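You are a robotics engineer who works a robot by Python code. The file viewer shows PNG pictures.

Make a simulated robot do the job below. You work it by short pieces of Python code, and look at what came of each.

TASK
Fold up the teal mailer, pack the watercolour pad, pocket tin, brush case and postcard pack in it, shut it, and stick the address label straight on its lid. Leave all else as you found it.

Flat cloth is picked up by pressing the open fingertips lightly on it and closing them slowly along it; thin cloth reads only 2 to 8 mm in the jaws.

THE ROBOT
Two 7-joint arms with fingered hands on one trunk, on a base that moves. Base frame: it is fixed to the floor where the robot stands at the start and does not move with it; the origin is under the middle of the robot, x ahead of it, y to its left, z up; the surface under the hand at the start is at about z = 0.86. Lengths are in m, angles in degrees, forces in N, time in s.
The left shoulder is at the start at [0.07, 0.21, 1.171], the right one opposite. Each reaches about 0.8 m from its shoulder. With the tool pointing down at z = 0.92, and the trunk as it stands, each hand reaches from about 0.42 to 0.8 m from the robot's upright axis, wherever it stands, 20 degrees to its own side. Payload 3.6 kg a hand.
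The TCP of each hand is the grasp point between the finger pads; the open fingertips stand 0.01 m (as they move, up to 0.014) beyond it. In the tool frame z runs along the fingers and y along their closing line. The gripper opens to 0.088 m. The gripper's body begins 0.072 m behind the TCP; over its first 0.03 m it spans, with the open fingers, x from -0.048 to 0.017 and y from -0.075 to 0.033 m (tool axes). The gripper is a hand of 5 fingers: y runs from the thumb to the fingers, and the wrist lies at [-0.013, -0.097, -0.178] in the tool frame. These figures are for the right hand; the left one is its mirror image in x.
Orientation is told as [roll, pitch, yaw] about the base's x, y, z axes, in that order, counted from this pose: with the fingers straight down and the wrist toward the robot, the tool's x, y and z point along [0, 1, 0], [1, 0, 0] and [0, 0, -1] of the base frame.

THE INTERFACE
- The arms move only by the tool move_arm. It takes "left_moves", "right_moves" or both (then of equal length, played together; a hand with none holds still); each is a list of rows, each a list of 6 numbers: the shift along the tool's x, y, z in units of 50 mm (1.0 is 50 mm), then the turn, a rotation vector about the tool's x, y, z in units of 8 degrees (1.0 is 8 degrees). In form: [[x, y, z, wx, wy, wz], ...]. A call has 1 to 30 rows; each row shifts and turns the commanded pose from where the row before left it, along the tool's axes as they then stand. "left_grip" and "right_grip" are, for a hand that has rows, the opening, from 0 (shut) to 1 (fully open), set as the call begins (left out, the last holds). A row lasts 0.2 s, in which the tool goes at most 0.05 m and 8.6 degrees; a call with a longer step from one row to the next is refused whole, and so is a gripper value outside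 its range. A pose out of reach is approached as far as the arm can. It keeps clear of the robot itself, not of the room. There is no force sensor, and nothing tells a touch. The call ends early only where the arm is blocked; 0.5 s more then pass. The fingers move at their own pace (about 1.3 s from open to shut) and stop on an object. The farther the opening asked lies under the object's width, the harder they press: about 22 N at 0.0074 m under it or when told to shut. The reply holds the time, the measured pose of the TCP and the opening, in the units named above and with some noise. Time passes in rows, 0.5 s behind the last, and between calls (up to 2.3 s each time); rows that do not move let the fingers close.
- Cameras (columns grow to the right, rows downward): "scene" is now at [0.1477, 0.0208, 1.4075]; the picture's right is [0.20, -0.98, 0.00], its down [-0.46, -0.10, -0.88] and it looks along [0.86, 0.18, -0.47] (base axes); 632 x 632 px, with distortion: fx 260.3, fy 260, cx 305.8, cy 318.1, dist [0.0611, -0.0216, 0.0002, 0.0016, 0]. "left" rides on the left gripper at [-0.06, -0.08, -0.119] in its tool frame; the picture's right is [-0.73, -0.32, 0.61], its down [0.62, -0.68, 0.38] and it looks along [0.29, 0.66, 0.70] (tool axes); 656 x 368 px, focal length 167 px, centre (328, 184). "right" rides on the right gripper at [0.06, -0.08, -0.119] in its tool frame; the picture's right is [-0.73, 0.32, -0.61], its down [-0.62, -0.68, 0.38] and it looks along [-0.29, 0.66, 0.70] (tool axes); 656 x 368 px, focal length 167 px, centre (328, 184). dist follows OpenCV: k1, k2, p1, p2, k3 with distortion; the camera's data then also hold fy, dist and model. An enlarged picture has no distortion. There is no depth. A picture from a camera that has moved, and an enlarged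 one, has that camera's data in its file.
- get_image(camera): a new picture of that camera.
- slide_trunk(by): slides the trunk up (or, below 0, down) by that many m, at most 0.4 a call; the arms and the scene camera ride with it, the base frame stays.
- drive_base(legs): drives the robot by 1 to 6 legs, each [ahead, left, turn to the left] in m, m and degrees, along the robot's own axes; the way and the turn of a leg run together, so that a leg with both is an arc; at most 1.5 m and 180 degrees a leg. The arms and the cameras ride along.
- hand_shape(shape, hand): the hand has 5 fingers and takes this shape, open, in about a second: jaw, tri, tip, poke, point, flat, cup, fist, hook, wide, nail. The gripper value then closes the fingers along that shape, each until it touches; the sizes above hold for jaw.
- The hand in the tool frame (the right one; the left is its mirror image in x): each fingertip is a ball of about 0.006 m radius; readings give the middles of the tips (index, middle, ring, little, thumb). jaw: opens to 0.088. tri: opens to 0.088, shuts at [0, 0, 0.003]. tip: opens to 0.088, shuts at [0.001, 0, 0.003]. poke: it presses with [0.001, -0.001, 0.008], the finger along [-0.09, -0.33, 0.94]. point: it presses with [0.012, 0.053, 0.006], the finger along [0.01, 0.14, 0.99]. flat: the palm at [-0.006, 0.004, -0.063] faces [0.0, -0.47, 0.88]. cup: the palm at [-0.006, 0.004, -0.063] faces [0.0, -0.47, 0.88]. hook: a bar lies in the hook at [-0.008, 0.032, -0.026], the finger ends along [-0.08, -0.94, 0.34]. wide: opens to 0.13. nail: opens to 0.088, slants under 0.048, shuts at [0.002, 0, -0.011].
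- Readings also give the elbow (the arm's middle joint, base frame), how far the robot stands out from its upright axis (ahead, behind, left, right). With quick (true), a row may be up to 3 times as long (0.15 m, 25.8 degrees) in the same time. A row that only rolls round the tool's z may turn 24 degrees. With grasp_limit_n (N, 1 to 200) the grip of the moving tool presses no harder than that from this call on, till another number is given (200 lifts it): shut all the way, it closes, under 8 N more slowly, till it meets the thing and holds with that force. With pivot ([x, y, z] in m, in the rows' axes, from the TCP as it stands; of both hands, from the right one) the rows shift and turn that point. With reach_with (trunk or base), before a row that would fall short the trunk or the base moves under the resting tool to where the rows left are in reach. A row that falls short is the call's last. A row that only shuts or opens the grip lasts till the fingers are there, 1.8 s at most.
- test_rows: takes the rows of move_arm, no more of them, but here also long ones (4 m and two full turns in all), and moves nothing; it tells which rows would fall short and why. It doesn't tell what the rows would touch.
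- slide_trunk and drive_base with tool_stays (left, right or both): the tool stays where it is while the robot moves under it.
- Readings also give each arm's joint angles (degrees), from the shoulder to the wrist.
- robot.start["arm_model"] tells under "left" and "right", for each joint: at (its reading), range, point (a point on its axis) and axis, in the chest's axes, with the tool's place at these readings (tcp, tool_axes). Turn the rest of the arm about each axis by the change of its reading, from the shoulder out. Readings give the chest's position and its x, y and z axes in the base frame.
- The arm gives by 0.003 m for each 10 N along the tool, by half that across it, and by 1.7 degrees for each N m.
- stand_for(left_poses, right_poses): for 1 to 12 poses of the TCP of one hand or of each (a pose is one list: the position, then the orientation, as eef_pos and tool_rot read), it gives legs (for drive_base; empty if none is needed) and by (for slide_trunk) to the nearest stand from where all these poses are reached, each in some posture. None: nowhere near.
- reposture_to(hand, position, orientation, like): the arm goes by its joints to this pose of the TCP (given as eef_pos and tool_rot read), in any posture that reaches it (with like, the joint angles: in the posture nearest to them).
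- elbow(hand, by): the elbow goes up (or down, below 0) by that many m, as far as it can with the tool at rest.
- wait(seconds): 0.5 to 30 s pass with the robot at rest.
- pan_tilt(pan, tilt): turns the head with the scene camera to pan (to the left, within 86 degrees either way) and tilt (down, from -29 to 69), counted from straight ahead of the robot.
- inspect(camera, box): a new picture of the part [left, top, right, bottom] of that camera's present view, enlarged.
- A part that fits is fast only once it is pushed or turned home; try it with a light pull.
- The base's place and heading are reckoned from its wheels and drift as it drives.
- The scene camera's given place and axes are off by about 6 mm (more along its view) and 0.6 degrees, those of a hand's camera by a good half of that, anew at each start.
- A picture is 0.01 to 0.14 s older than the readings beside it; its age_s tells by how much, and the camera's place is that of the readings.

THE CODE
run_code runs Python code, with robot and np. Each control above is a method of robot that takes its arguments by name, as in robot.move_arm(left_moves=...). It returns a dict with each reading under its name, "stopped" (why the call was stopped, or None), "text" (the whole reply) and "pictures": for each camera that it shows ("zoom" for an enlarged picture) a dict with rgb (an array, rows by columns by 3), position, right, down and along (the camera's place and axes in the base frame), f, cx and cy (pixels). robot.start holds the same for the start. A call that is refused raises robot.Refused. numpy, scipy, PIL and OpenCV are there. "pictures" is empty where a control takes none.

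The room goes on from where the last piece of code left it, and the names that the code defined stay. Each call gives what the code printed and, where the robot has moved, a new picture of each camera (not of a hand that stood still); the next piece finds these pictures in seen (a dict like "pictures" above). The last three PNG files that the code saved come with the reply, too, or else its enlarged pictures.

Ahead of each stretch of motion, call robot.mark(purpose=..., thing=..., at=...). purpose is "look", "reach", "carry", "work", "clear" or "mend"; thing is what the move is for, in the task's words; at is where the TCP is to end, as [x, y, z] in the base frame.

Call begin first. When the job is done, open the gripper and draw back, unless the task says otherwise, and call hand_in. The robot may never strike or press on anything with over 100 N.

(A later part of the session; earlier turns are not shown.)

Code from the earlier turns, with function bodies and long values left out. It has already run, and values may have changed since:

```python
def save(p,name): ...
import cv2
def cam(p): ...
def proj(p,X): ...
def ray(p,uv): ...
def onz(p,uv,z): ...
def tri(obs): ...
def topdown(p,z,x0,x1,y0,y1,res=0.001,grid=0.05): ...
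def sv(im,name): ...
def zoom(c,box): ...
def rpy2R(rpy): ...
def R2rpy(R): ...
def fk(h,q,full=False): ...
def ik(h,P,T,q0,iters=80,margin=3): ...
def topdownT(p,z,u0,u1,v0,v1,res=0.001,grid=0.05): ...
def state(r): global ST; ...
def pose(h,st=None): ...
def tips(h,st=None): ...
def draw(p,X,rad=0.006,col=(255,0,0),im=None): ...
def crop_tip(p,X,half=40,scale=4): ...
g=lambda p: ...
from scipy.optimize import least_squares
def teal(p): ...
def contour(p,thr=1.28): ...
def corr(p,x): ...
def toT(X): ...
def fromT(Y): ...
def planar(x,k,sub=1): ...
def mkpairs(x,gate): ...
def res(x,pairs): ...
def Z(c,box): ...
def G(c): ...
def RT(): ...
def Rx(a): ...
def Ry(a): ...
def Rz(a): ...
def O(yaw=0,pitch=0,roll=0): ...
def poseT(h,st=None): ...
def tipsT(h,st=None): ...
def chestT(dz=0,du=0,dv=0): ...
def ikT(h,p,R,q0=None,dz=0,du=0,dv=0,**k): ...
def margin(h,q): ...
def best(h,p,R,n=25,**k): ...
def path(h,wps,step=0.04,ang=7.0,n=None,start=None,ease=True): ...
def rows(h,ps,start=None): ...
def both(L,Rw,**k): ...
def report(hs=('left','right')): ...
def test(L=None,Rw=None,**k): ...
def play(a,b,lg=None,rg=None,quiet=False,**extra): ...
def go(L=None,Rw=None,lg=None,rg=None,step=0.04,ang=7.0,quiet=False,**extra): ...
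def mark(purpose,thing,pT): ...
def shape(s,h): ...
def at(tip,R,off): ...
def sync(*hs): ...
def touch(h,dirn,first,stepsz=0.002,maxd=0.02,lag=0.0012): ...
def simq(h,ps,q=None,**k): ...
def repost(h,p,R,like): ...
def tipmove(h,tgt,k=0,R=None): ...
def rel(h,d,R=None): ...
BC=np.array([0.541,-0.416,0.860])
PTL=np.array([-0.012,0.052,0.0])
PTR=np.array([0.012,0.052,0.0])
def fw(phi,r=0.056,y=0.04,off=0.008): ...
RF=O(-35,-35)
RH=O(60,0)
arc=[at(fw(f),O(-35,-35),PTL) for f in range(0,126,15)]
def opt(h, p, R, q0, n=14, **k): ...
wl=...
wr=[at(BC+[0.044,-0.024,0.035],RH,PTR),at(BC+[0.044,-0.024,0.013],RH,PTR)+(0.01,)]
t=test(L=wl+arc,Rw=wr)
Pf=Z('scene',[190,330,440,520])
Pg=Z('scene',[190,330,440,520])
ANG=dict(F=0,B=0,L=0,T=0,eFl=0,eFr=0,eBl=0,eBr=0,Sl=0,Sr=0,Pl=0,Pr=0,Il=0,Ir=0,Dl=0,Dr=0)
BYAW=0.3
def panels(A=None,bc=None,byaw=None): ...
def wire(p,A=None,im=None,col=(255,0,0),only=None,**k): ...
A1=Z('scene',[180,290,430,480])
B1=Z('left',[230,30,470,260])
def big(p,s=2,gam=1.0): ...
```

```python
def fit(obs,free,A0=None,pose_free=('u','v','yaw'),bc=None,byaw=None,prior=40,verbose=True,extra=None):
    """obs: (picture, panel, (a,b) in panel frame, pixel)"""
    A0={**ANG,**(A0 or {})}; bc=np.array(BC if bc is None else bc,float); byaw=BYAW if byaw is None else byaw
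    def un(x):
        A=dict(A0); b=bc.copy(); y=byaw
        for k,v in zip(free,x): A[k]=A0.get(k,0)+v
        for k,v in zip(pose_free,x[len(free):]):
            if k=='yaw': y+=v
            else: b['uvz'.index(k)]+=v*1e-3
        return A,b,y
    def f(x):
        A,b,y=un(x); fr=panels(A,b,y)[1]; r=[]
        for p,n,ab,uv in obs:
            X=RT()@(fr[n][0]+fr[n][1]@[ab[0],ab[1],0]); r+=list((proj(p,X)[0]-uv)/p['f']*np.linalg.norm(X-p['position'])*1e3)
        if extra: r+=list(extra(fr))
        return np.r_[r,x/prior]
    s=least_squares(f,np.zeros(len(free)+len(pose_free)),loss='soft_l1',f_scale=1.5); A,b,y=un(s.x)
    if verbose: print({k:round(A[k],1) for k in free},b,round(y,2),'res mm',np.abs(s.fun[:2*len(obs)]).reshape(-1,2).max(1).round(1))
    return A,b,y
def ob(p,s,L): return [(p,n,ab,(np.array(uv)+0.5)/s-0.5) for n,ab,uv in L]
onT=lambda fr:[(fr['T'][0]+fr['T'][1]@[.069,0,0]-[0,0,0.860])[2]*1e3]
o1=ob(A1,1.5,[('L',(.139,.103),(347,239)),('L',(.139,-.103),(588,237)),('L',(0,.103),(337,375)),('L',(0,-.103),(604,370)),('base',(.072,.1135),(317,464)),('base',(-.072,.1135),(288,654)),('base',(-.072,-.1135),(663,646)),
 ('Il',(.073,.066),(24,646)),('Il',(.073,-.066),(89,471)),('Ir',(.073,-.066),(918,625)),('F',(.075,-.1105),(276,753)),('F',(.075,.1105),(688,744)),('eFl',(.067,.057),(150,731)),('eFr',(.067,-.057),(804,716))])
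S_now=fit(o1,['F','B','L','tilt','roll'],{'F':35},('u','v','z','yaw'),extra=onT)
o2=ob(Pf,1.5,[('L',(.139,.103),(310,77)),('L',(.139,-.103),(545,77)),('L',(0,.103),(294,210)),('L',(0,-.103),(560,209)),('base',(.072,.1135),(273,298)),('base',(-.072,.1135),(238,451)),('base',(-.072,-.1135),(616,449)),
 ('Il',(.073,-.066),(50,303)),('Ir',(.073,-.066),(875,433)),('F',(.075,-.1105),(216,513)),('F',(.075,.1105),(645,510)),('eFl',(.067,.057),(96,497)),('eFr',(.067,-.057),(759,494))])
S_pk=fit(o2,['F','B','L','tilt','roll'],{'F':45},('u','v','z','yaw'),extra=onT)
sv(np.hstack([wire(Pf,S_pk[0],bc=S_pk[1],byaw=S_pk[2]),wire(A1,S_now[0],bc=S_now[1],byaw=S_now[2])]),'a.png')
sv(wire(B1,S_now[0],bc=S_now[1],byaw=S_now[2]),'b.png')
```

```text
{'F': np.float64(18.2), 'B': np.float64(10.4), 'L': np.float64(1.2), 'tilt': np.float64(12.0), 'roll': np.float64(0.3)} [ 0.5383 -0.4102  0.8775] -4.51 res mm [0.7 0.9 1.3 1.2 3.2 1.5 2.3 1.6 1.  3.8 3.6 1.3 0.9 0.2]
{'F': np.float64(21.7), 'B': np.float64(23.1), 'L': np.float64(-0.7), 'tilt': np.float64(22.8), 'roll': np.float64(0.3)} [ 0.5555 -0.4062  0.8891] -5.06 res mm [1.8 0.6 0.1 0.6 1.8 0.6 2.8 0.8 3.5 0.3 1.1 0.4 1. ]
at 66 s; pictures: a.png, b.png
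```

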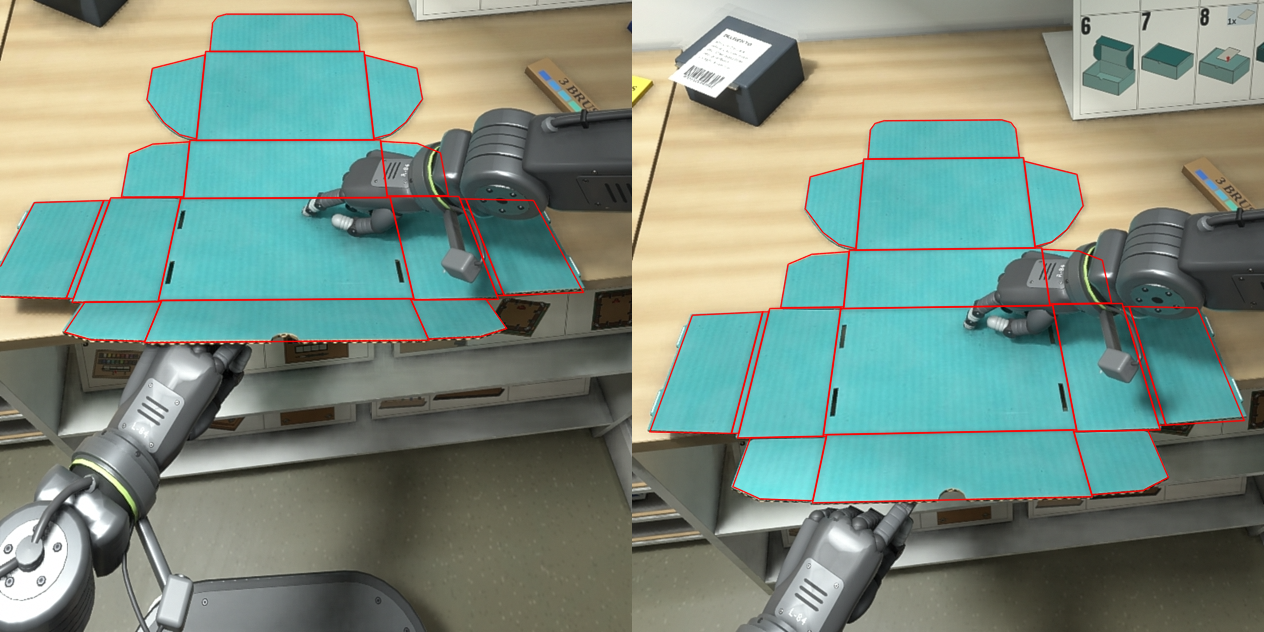

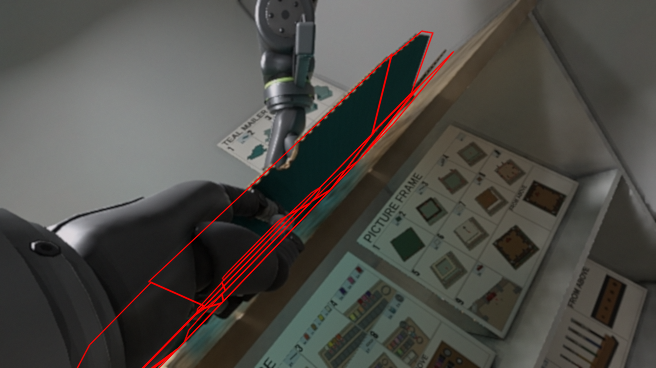

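```python
BYAW=-4.5; CR=np.array([0.6085,-0.4157,0.860])
def bx(o,d): return np.array(o,float)+Rz(BYAW)@np.array(d,float)
RH=O(88,0)
hp=bx(CR,[0.05,0.024,0])
wr=[rel('right',[0,0,0.035]),at(hp+[0,0,0.04],RH,PTR),at(hp+[0,0,0.002],RH,PTR)+(0.01,)]
def arcR(a,r=0.190): return bx(CR,[-r*np.cos(np.radians(a)),0.026,r*np.sin(np.radians(a))])
wl=[at(arcR(a),O(-35+5*k,-35+8*k),PTL) for a,k in zip(np.linspace(20,77,7),np.linspace(0,1,7))]
test(Rw=wr); test(L=wl); simq('left',path('left',wl)); simq('right',path('right',wr));
```

```text
TEST 10 rows: every row is in reach
right fingertips at the last pose, as now bent (base frame): [[0.762, -0.086, 0.861], [0.805, -0.129, 0.91], [0.818, -0.126, 0.915], [0.827, -0.122, 0.918], [0.771, -0.109, 0.885]]
TEST 7 rows: every row is in reach
left fingertips at the last pose, as now bent (base frame): [[0.676, -0.114, 1.046], [0.605, -0.088, 1.063], [0.602, -0.075, 1.067], [0.601, -0.065, 1.07], [0.643, -0.115, 1.055]]
0 [ -5  45 -72 122 -68 -42  88] 0.0 [0.2  0.05 1.06]
3 [  8  45 -69 139 -34 -55  63] 0.0 [0.25 0.04 1.07]
6 [ 24  40 -63 136  -9 -64  54] 0.0 [0.33 0.02 1.08]
0 [  74   45 -115  101   66  -21    5] 0.0 [ 0.39 -0.78  1.23]
3 [  75   34 -109   80  114  -33  -53] 0.0 [ 0.43 -0.73  1.22]
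6 [  69   23 -100   58  123  -47  -75] 0.0 [ 0.45 -0.68  1.19]
9 [ 66  20 -99  52 123 -48 -79] 0.0 [ 0.45 -0.66  1.18]
at 66 s; pictures: scene
```

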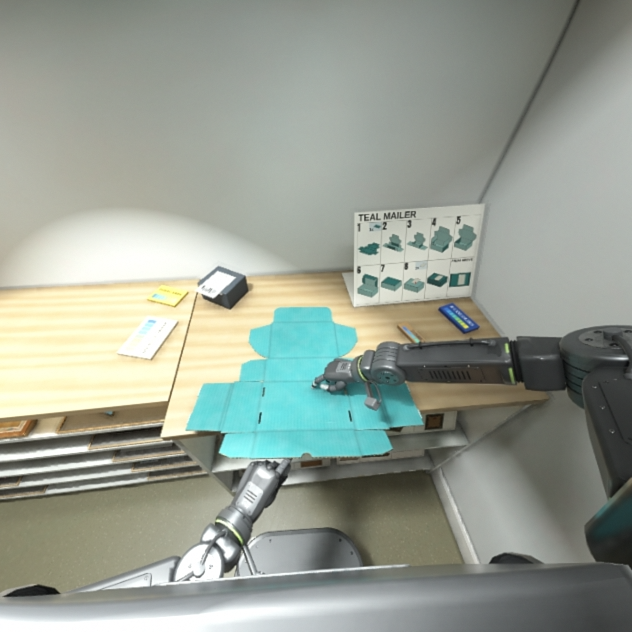

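```python
mark('reach','back wall of the mailer',wr[-1][0])
go(Rw=wr[:2],step=0.025)
Pa=Z('scene',[180,290,430,480]); 
sv(wire(Pa,S_now[0],bc=S_now[1],byaw=S_now[2]),'a.png'); sv(big(Z('left',[230,30,470,260]),1.5,0.6),'b.png')
```

```text
right p [ 0.6703 -0.4472  0.8991] err mm [-0.1  0.8 -0.9] rot [ 0.4  0.3 -0.1] w 0.0 q [70, 25, -99, 62, 121, -48, -72] elb [ 0.45 -0.69  1.2 ]
at 68 s; pictures: scene, right, left, a.png, b.png
```

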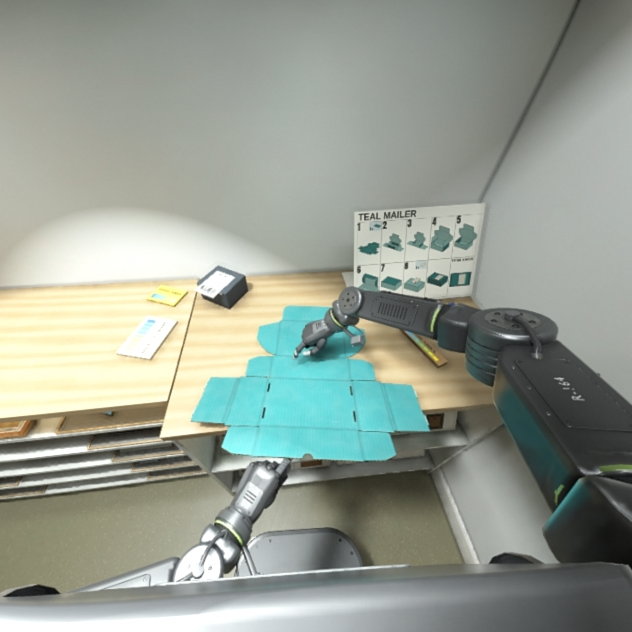

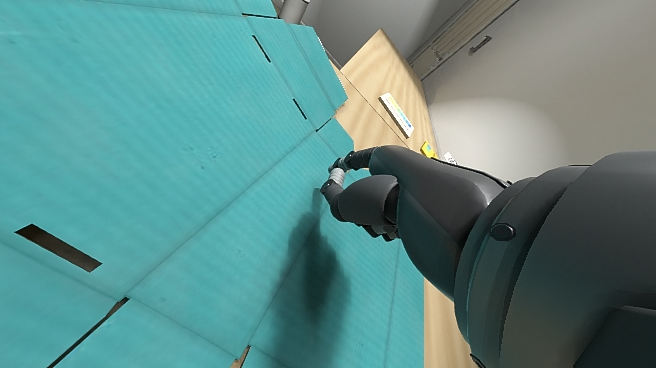

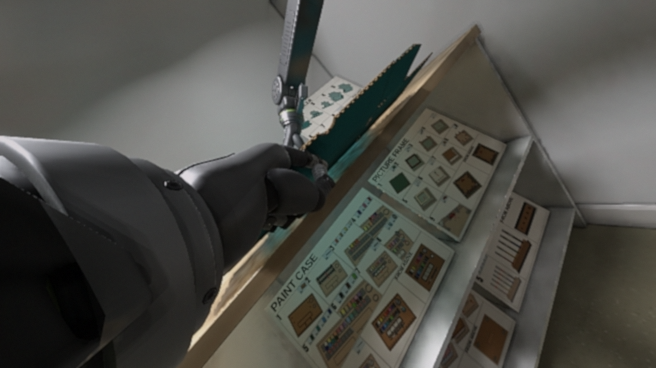

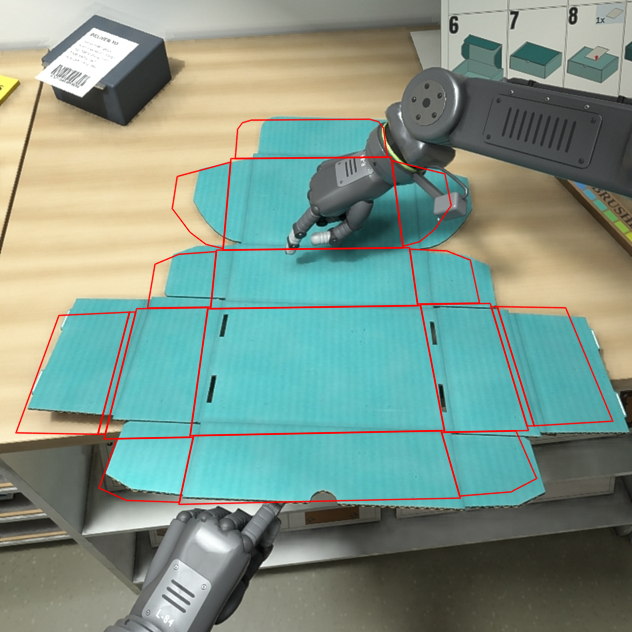

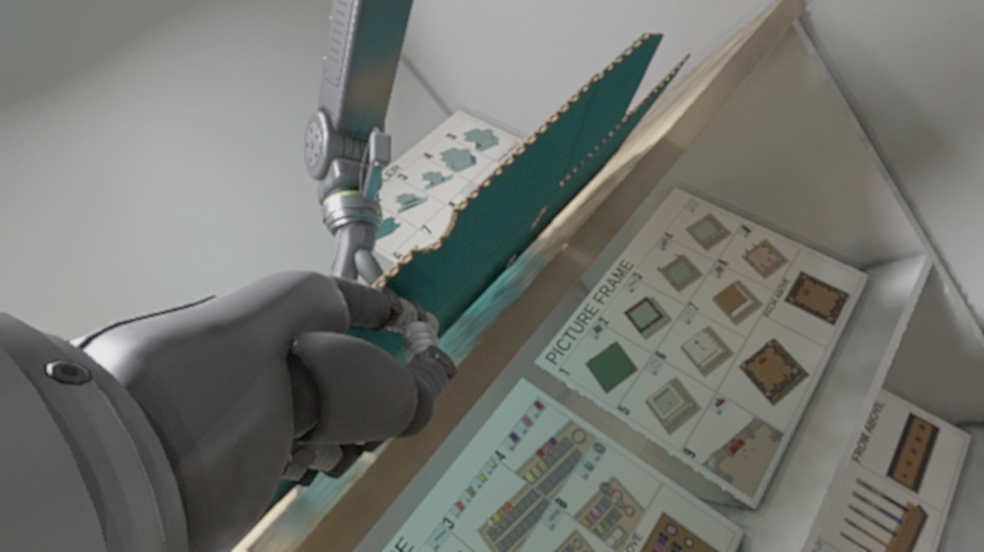

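```python
o=ob(Pa,1,[('L',(.139,.103),(254,155)),('L',(0,.103),(240,243)),('L',(0,-.103),(421,249)),('base',(.072,.1135),(221,300)),('base',(-.072,.1135),(199,421)),('base',(-.072,-.1135),(453,431)),
 ('Il',(.073,.066),(28,408)),('Il',(.073,-.066),(77,298)),('Ir',(.073,-.066),(628,433)),('Ir',(.073,.066),(581,316)),('F',(.075,-.1105),(185,491)),('F',(.075,.1105),(469,508)),('eFl',(.067,.057),(104,473)),('eFr',(.067,-.057),(546,492))])
Bq=Z('left',[230,30,470,260])
o+=ob(Bq,1.5,[('eFr',(.067,-.057),(663,34)),('eFr',(.042,-.070),(647,34)),('Ir',(.073,-.066),(690,55))])
S_now=fit(o,['F','B','L','tilt','roll'],S_now[0],('u','v','z','yaw'),bc=S_now[1],byaw=S_now[2],extra=onT)
print(panels(*S_now)[0]['B'])
sv(wire(Pa,S_now[0],bc=S_now[1],byaw=S_now[2]),'a.png')
```

```text
{'F': np.float64(10.3), 'B': np.float64(10.8), 'L': np.float64(2.4), 'tilt': np.float64(13.6), 'roll': np.float64(0.1)} [ 0.5408 -0.4216  0.8814] -7.81 res mm [2.5 0.3 1.4 1.5 0.6 0.5 0.5 0.5 2.1 1.9 3.6 4.  2.7 2.3 1.  0.8 2.5]
[[ 0.5951 -0.5406  0.8641]
 [ 0.6693 -0.5508  0.8605]
 [ 0.6994 -0.3319  0.861 ]
 [ 0.6252 -0.3217  0.8647]]
at 68 s; pictures: a.png
```

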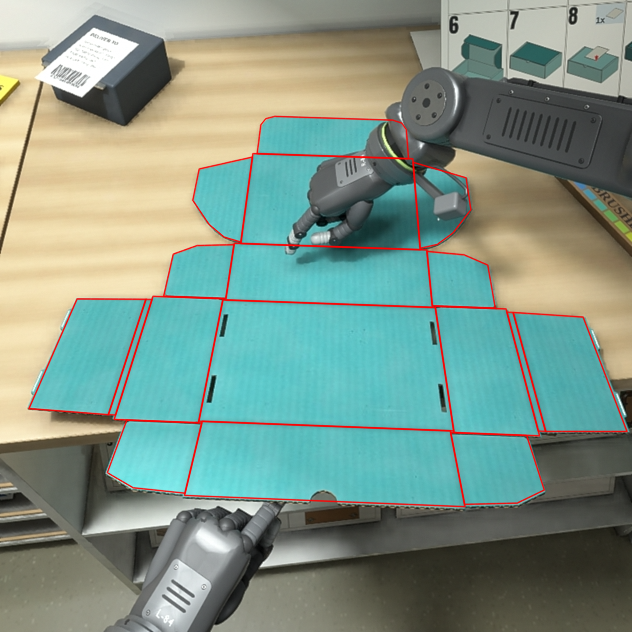

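```python
BYAW=-7.8; CR=np.array([0.6100,-0.4312,0.860]); RH=O(83,0)
hp=bx(CR,[0.048,0.031,0])
def arcR(a,r=0.192): return bx(CR,[-r*np.cos(np.radians(a)),0.031,r*np.sin(np.radians(a))])
go(Rw=[at(hp+[0,0,0.018],RH,PTR),at(hp+[0,0,0.001],RH,PTR)+(0.006,)],step=0.015); print(tipsT('right')[0])
sync('left')
RLa=lambda a:O(-35-2*(a-12)/65,-35+8*(a-12)/65)
mark('work','back wall of the mailer',at(arcR(77),RLa(77),PTL)[0])
go(L=[at(arcR(a),RLa(a),PTL) for a in (20,28,36,45)],step=0.015); report(['right'])
Pa=Z('scene',[180,290,430,480]); sv(wire(Pa,dict(tilt=44,B=44,F=12),bc=bx(CR,[-0.072*np.cos(np.radians(44)),0,0.072*np.sin(np.radians(44))])),'a.png')
```

```text
right p [ 0.6661 -0.4591  0.865 ] err mm [-1.2  1.   4. ] rot [1.4 0.3 0. ] w 0.0 q [65, 25, -97, 59, 120, -44, -73] elb [ 0.44 -0.69  1.18]
[ 0.6609 -0.4031  0.8675]
left p [ 0.4499 -0.3479  0.9695] err mm [-0.8 -1.8  0.5] rot [ 0.1 -0.  -0.2] w 0.0806 q [9, 47, -71, 138, -34, -51, 64] elb [0.26 0.05 1.08]
right p [ 0.6655 -0.4581  0.8662] err mm [-1.9  2.   5.2] rot [1.8 0.4 0. ] w 0.0 q [65, 25, -97, 59, 120, -44, -73] elb [ 0.44 -0.69  1.17]
at 72 s; pictures: scene, right, left, a.png
```

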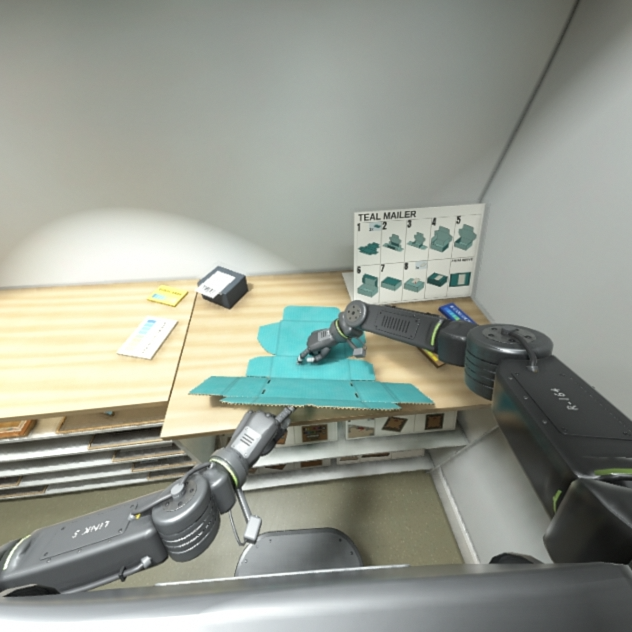

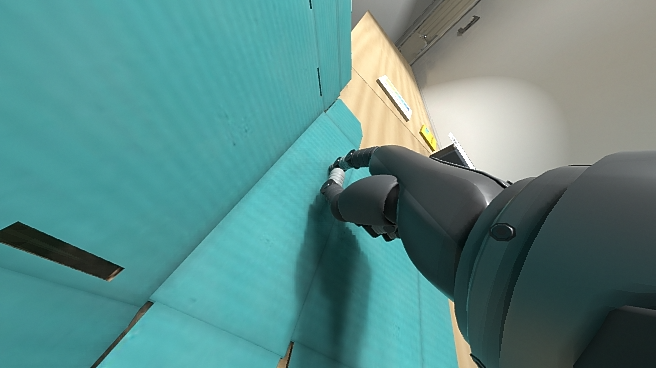

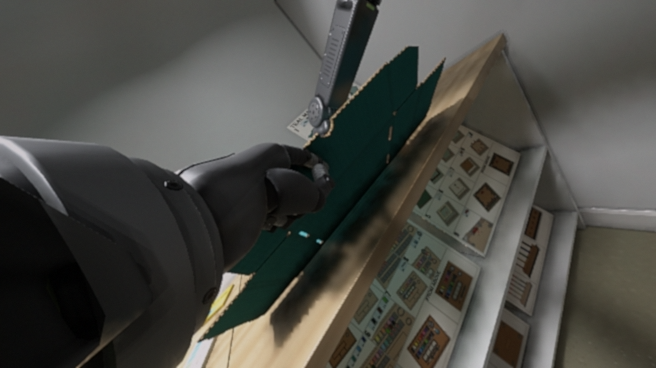

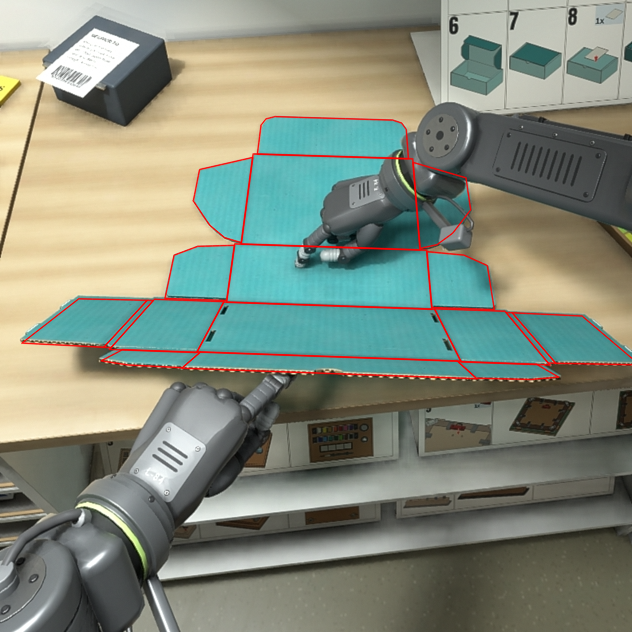

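```python
go(L=[at(arcR(a),RLa(a),PTL) for a in (53,61,69,77)],step=0.015); report(['right'])
Pp=Z('scene',[180,270,450,480]); Lp=G('left')
go(L=[at(arcR(a),RLa(a),PTL) for a in (69,61,53,48)],step=0.015)
Pa=Z('scene',[180,270,450,480]); La=G('left')
def inv(t,F=12,**k): return dict(A=dict(tilt=t,B=t,F=F,**k),bc=bx(CR,[-0.072*np.cos(np.radians(t)),0,0.072*np.sin(np.radians(t))]))
sv(np.hstack([wire(Pp,**inv(76)),wire(Pa,**inv(55))]),'a.png'); sv(np.vstack([wire(Lp,**inv(76)),wire(La,**inv(55))]),'b.png')
```

```text
left p [ 0.5417 -0.3574  1.0229] err mm [ 0.1 -0.2 -0.6] rot [ 0.1  0.  -0.2] w 0.0806 q [31, 44, -66, 135, -2, -56, 54] elb [0.34 0.04 1.1 ]
right p [ 0.6661 -0.4567  0.8656] err mm [-1.2  3.4  4.6] rot [1.4 0.4 0. ] w 0.0807 q [65, 25, -97, 59, 120, -44, -73] elb [ 0.44 -0.69  1.18]
left p [ 0.4572 -0.3487  0.9766] err mm [-0.6 -1.7  0.4] rot [-0.2 -0.  -0.1] w 0.0806 q [10, 47, -70, 139, -31, -52, 63] elb [0.27 0.05 1.07]
at 77 s; pictures: scene, left, a.png, b.png
```

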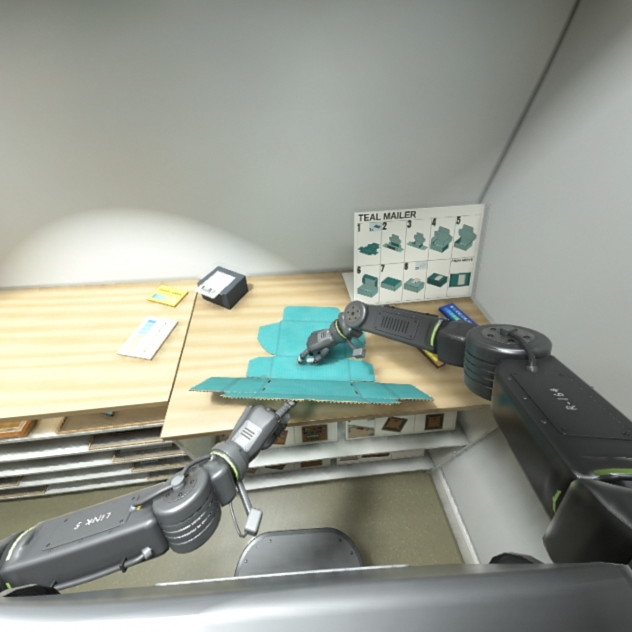

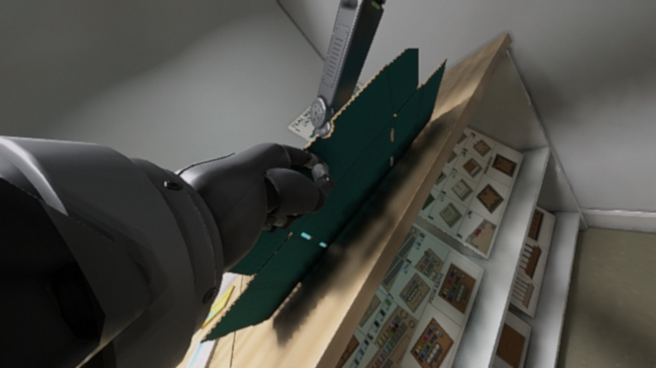

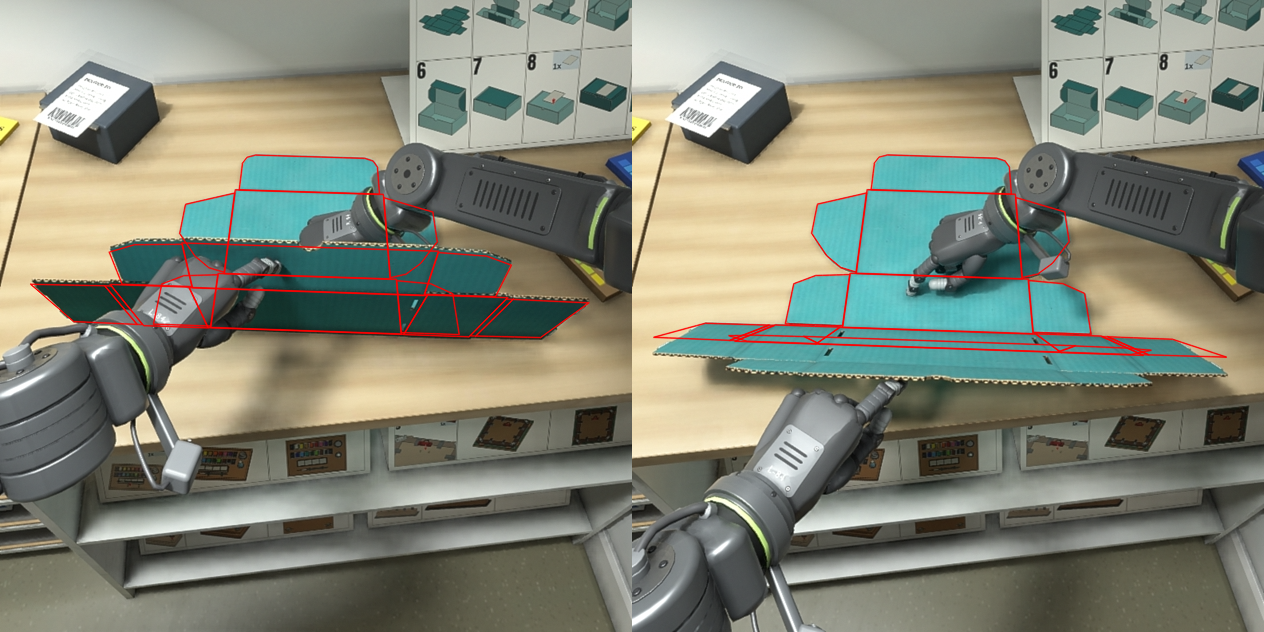

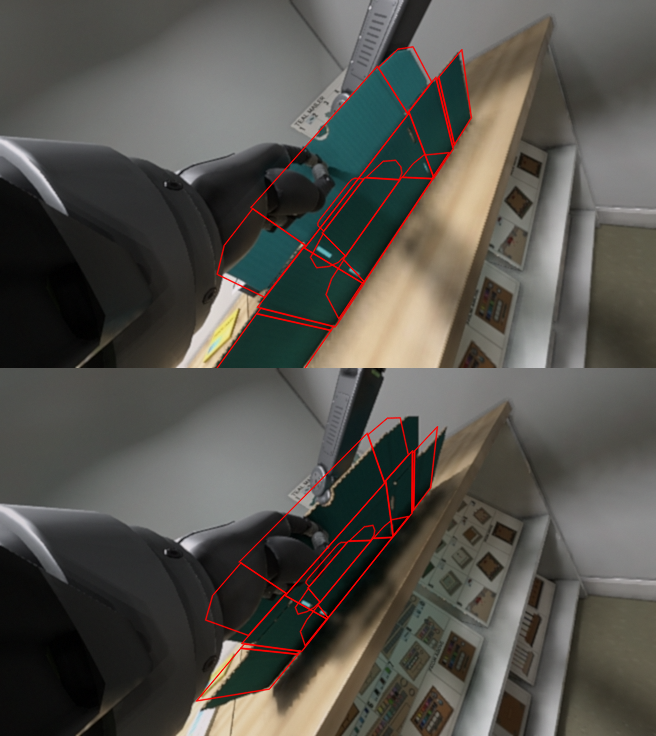

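```python
Bq=Z('left',[290,30,470,200]); sv(big(Bq,1.5,0.5),'b.png'); sv(big(Pa,1.5),'a.png'); print(tipsT('left')[0])
Bz=Z('left',[295,145,355,195]); sv(big(Bz,1,0.45),'c.png')
```

```text
[ 0.4864 -0.3828  1.0024]
at 77 s; pictures: b.png, a.png, c.png
```

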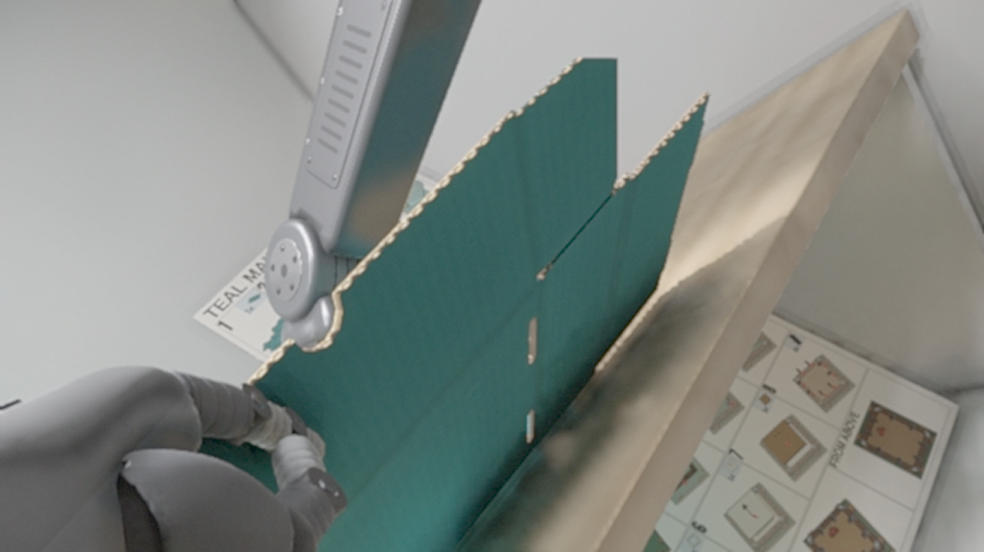

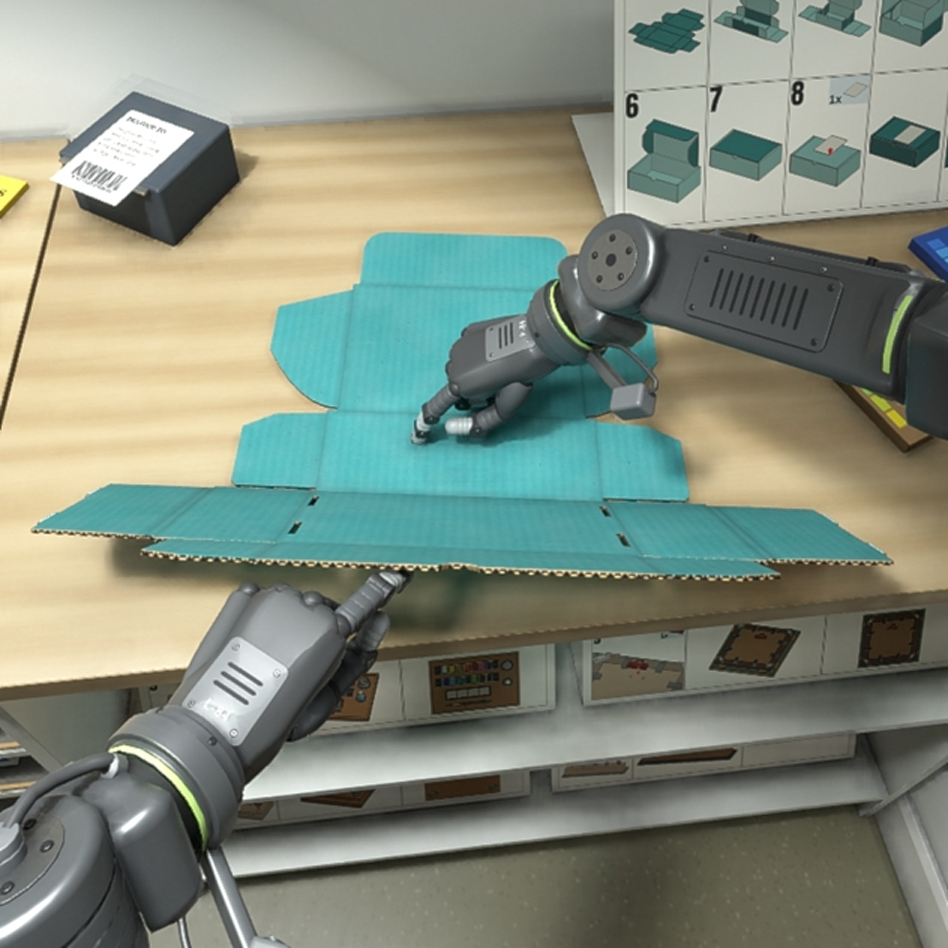

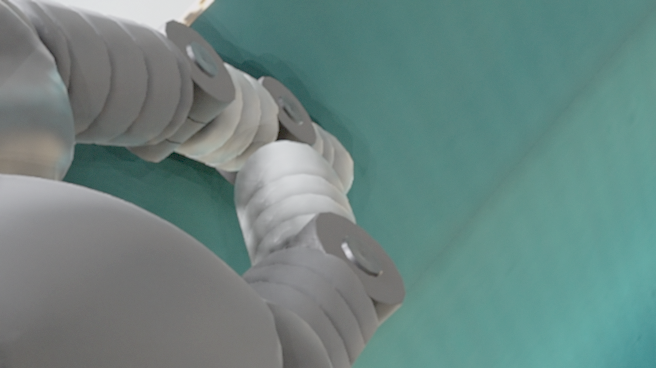

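```python
o=ob(Pa,1.5,[('L',(.139,.103),(355,286)),('L',(0,.103),(337,409)),('B',(0,.1105),(316,490)),('B',(0,-.1105),(603,500)),('Il',(.073,.066),(32,529)),('Il',(.073,-.066),(109,485)),('Ir',(.073,-.066),(892,561)),('Ir',(.073,.066),(815,511)),('eFl',(.067,.057),(141,550)),('eFr',(.067,-.057),(780,574)),('base',(-.072,.1135),(280,541))])
o+=ob(Bq,1.5,[('eFr',(.067,-.057),(616,59)),('eFr',(.042,-.070),(578,58)),('Ir',(.073,-.066),(707,92)),('F',(.075,.1105),(510,111)),('base',(-.072,-.1135),(540,274))])
k=inv(48); S_now=fit(o,['F','B','L','tilt','roll'],k['A'],('u','v','z','yaw'),bc=k['bc'],extra=onT)
fr=panels(*S_now)[1]; t=tipsT('left')[0]; print('tip in wall frame',fr['F'][1].T@(t-fr['F'][0])); print(panels(*S_now)[0]['B'])
```

```text
{'F': np.float64(8.2), 'B': np.float64(49.0), 'L': np.float64(-0.3), 'tilt': np.float64(48.8), 'roll': np.float64(-0.2)} [ 0.5632 -0.4254  0.9136] -8.1 res mm [1.7 0.5 0.5 0.6 0.3 1.9 0.4 2.8 0.9 0.9 2.9 1.  0.4 0.9 1.5 2.1]
tip in wall frame [ 0.0479 -0.0314 -0.0101]
[[ 0.5948 -0.5415  0.8597]
 [ 0.6691 -0.5519  0.8599]
 [ 0.6997 -0.333   0.8595]
 [ 0.6254 -0.3226  0.8592]]
at 77 s; pictures: none, as the robot has not moved
```

```python
mark('clear','back wall of the mailer',at(arcR(36),RLa(36),PTL)[0])
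go(L=[at(arcR(a),RLa(a),PTL) for a in (42,36)],step=0.012)
Pa=Z('scene',[180,270,450,480]); La=Z('left',[290,30,470,200])
sv(wire(Pa,**inv(42,F=8)),'a.png'); sv(wire(La,im=big(La,1,0.5),**inv(42,F=8)),'b.png')
```

```text
left p [ 0.4316 -0.3444  0.946 ] err mm [ 0.  -0.5  0.7] rot [ 0.1  0.3 -0.1] w 0.0806 q [3, 47, -72, 135, -44, -48, 69] elb [0.24 0.05 1.07]
at 79 s; pictures: scene, left, a.png, b.png
```

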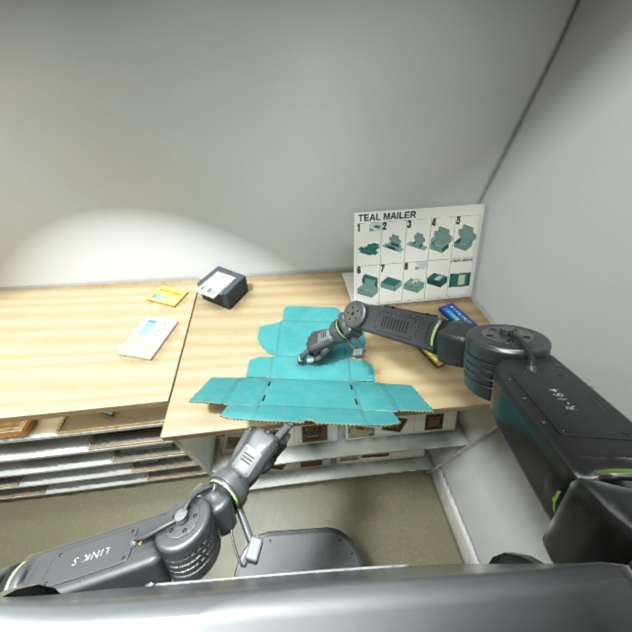

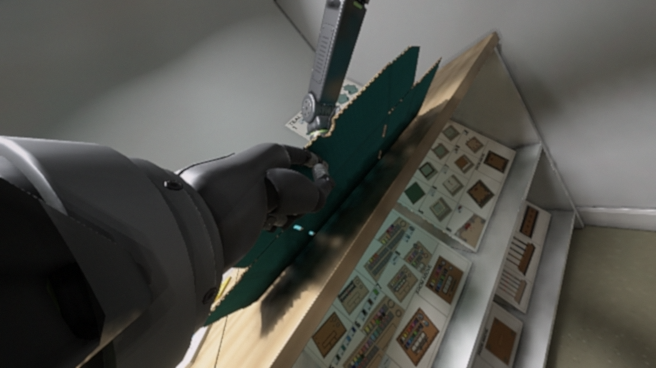

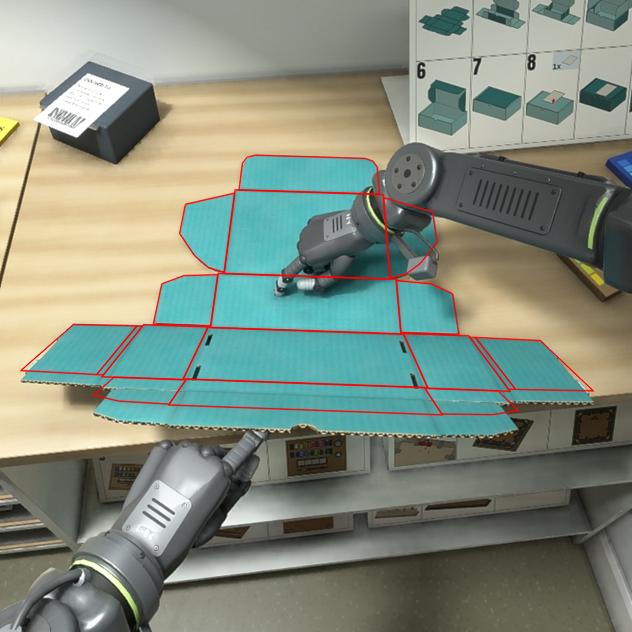

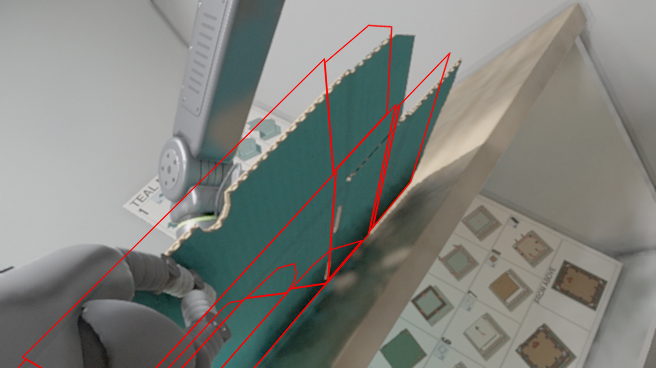

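```python
def autofit(pics,A0,bc,byaw,free,pose_free=('u','v','z','yaw'),names=None,iters=4,rng_px=10,extra=None,skip=(),verbose=True,prior=40):
    """refine by teal/non-teal boundaries; works on silhouette edges"""
    A0={**ANG,**A0}; bc=np.array(bc,float)
    from scipy.ndimage import map_coordinates
    Ts=[cv2.GaussianBlur(np.clip(teal(p),0.8,1.9).astype(np.float32),(0,0),0.7) for p in pics]
    def un(x):
        A=dict(A0); b=bc.copy(); y=byaw
        for k,v in zip(free,x): A[k]=A0.get(k,0)+v
        for k,v in zip(pose_free,x[len(free):]):
            if k=='yaw': y+=v
            else: b['uvz'.index(k)]+=v*1e-3
        return A,b,y
    def samp(x):
        Pn=panels(*un(x))[0]; X=[];D=[]
        for n,Q in Pn.items():
            if n in skip: continue
            for i in range(len(Q)):
                a,b=Q[i],Q[(i+1)%len(Q)]; L=np.linalg.norm(b-a); m=int(round(L/0.012+0.01))
                if m<1: continue
                for t in (np.arange(m)+0.5)/m: X.append(a+(b-a)*t); D.append((b-a)/L)
        return np.array(X)@RT().T,np.array(D)@RT().T
    x=np.zeros(len(free)+len(pose_free))
    for it in range(iters):
        X,D=samp(x); M=[]; rp=max(3,rng_px*(0.6**it))
        for p,T in zip(pics,Ts):
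            uv=proj(p,X); d=proj(p,X+D*1e-3)-uv; d/=np.linalg.norm(d,axis=1)[:,None]+1e-9; n=np.c_[-d[:,1],d[:,0]]
            ts=np.arange(-rp-2,rp+2.01,0.5); S=uv[:,None,:]+n[:,None,:]*ts[None,:,None]
            pr=map_coordinates(T,[S[...,1],S[...,0]],order=1,mode='constant',cval=np.nan)
            I=[];Wd=[]
            for i in range(len(X)):
                v=pr[i]
                if np.isnan(v).any(): continue
                s=v>1.28; cr=np.where(s[1:]!=s[:-1])[0]
                if len(cr)==0: continue
                j=cr[np.argmin(np.abs(ts[cr]))]
                if abs(ts[j])>rp: continue
                I.append(i); Wd.append(uv[i]+n[i]*(ts[j]+0.5*(1.28-v[j])/(v[j+1]-v[j])))
            if I: I=np.array(I); M.append((p,I,np.array(Wd),n[I],np.linalg.norm(X[I]-p['position'],axis=1)/p['f']*1e3))
        def f(x):
            X,_=samp(x); r=[((proj(p,X[I])-W)*n).sum(1)*sc for p,I,W,n,sc in M]
            if extra: r.append(np.array(extra(panels(*un(x))[1]))*3)
            return np.r_[np.concatenate(r),x/prior]
        s=least_squares(f,x,loss='cauchy',f_scale=1.0,max_nfev=12); x=s.x
    A,b,y=un(x)
    if verbose: print({k:round(float(A[k]),1) for k in free},b,round(y,2),'n',len(s.fun),'med',np.median(np.abs(s.fun)).round(2))
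    return A,b,y
onB=lambda fr:[(fr['B'][0][2]-0.860)*1e3,(fr['L'][0][2]-0.860)*1e3]
k=inv(37,F=8); S_now=autofit([Pa,La],k['A'],k['bc'],-8.0,['F','B','tilt'],extra=onB)
fr=panels(*S_now)[1]; t=tipsT('left')[0]; print('tip in wall frame',fr['F'][1].T@(t-fr['F'][0]))
k=inv(76,F=11); autofit([Pp,Lp],k['A'],k['bc'],-8.0,['F','B','tilt'],extra=onB)
sv(wire(Pa,S_now[0],bc=S_now[1],byaw=S_now[2]),'a.png'); sv(big(Z('left',[295,145,355,195]),1,0.45),'c.png')
```

```text
{'F': 6.8, 'B': 38.1, 'tilt': 38.1} [ 0.5539 -0.4239  0.9037] -7.92 n 270 med 0.5
tip in wall frame [ 0.0474 -0.0301 -0.0122]
{'F': 12.5, 'B': 76.6, 'tilt': 76.5} [ 0.5945 -0.4298  0.9288] -7.92 n 370 med 0.86
at 79 s; pictures: a.png, c.png
```

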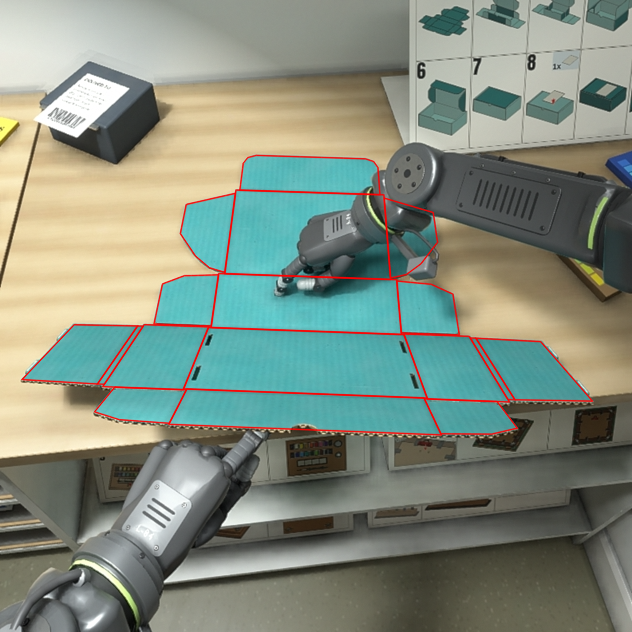

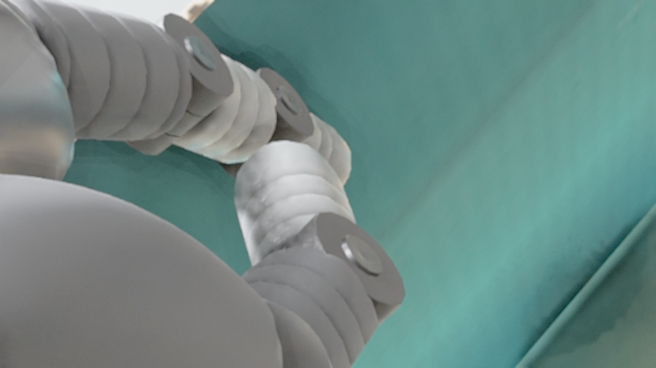

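```python
mark('clear','back wall of the mailer',at(arcR(18),RLa(18),PTL)[0])
go(L=[at(arcR(a),RLa(a),PTL) for a in (30,24,18)],step=0.012)
Pa=Z('scene',[180,290,450,500]); La=Z('left',[290,30,470,200])
best_=None
for t0 in(22,30,38):
    k=inv(t0,F=6); S=autofit([Pa,La],k['A'],k['bc'],-7.9,['F','B','tilt'],extra=onB)
    fr=panels(*S)[1]; t=tipsT('left')[0]; print('tip in wall frame',fr['F'][1].T@(t-fr['F'][0]))
```

```text
left p [ 0.4038 -0.3406  0.8898] err mm [-1.3  0.5 -0.3] rot [ 0.2 -0.   0.1] w 0.0806 q [-5, 45, -72, 124, -65, -42, 85] elb [0.2  0.05 1.06]
{'F': 8.1, 'B': 20.2, 'tilt': 20.1} [ 0.5433 -0.4227  0.8834] -7.86 n 191 med 0.55
tip in wall frame [ 0.0482 -0.0315 -0.0129]
{'F': 5.9, 'B': 31.0, 'tilt': 30.8} [ 0.5499 -0.4229  0.8943] -7.95 n 279 med 0.65
tip in wall frame [ 0.042  -0.0306 -0.0459]
{'F': 27.6, 'B': 34.3, 'tilt': 34.2} [ 0.5505 -0.4235  0.8997] -7.94 n 198 med 0.51
tip in wall frame [ 0.0121 -0.0311 -0.0661]
at 81 s; pictures: scene, left, 153_zoom.png, 154_zoom.png
```

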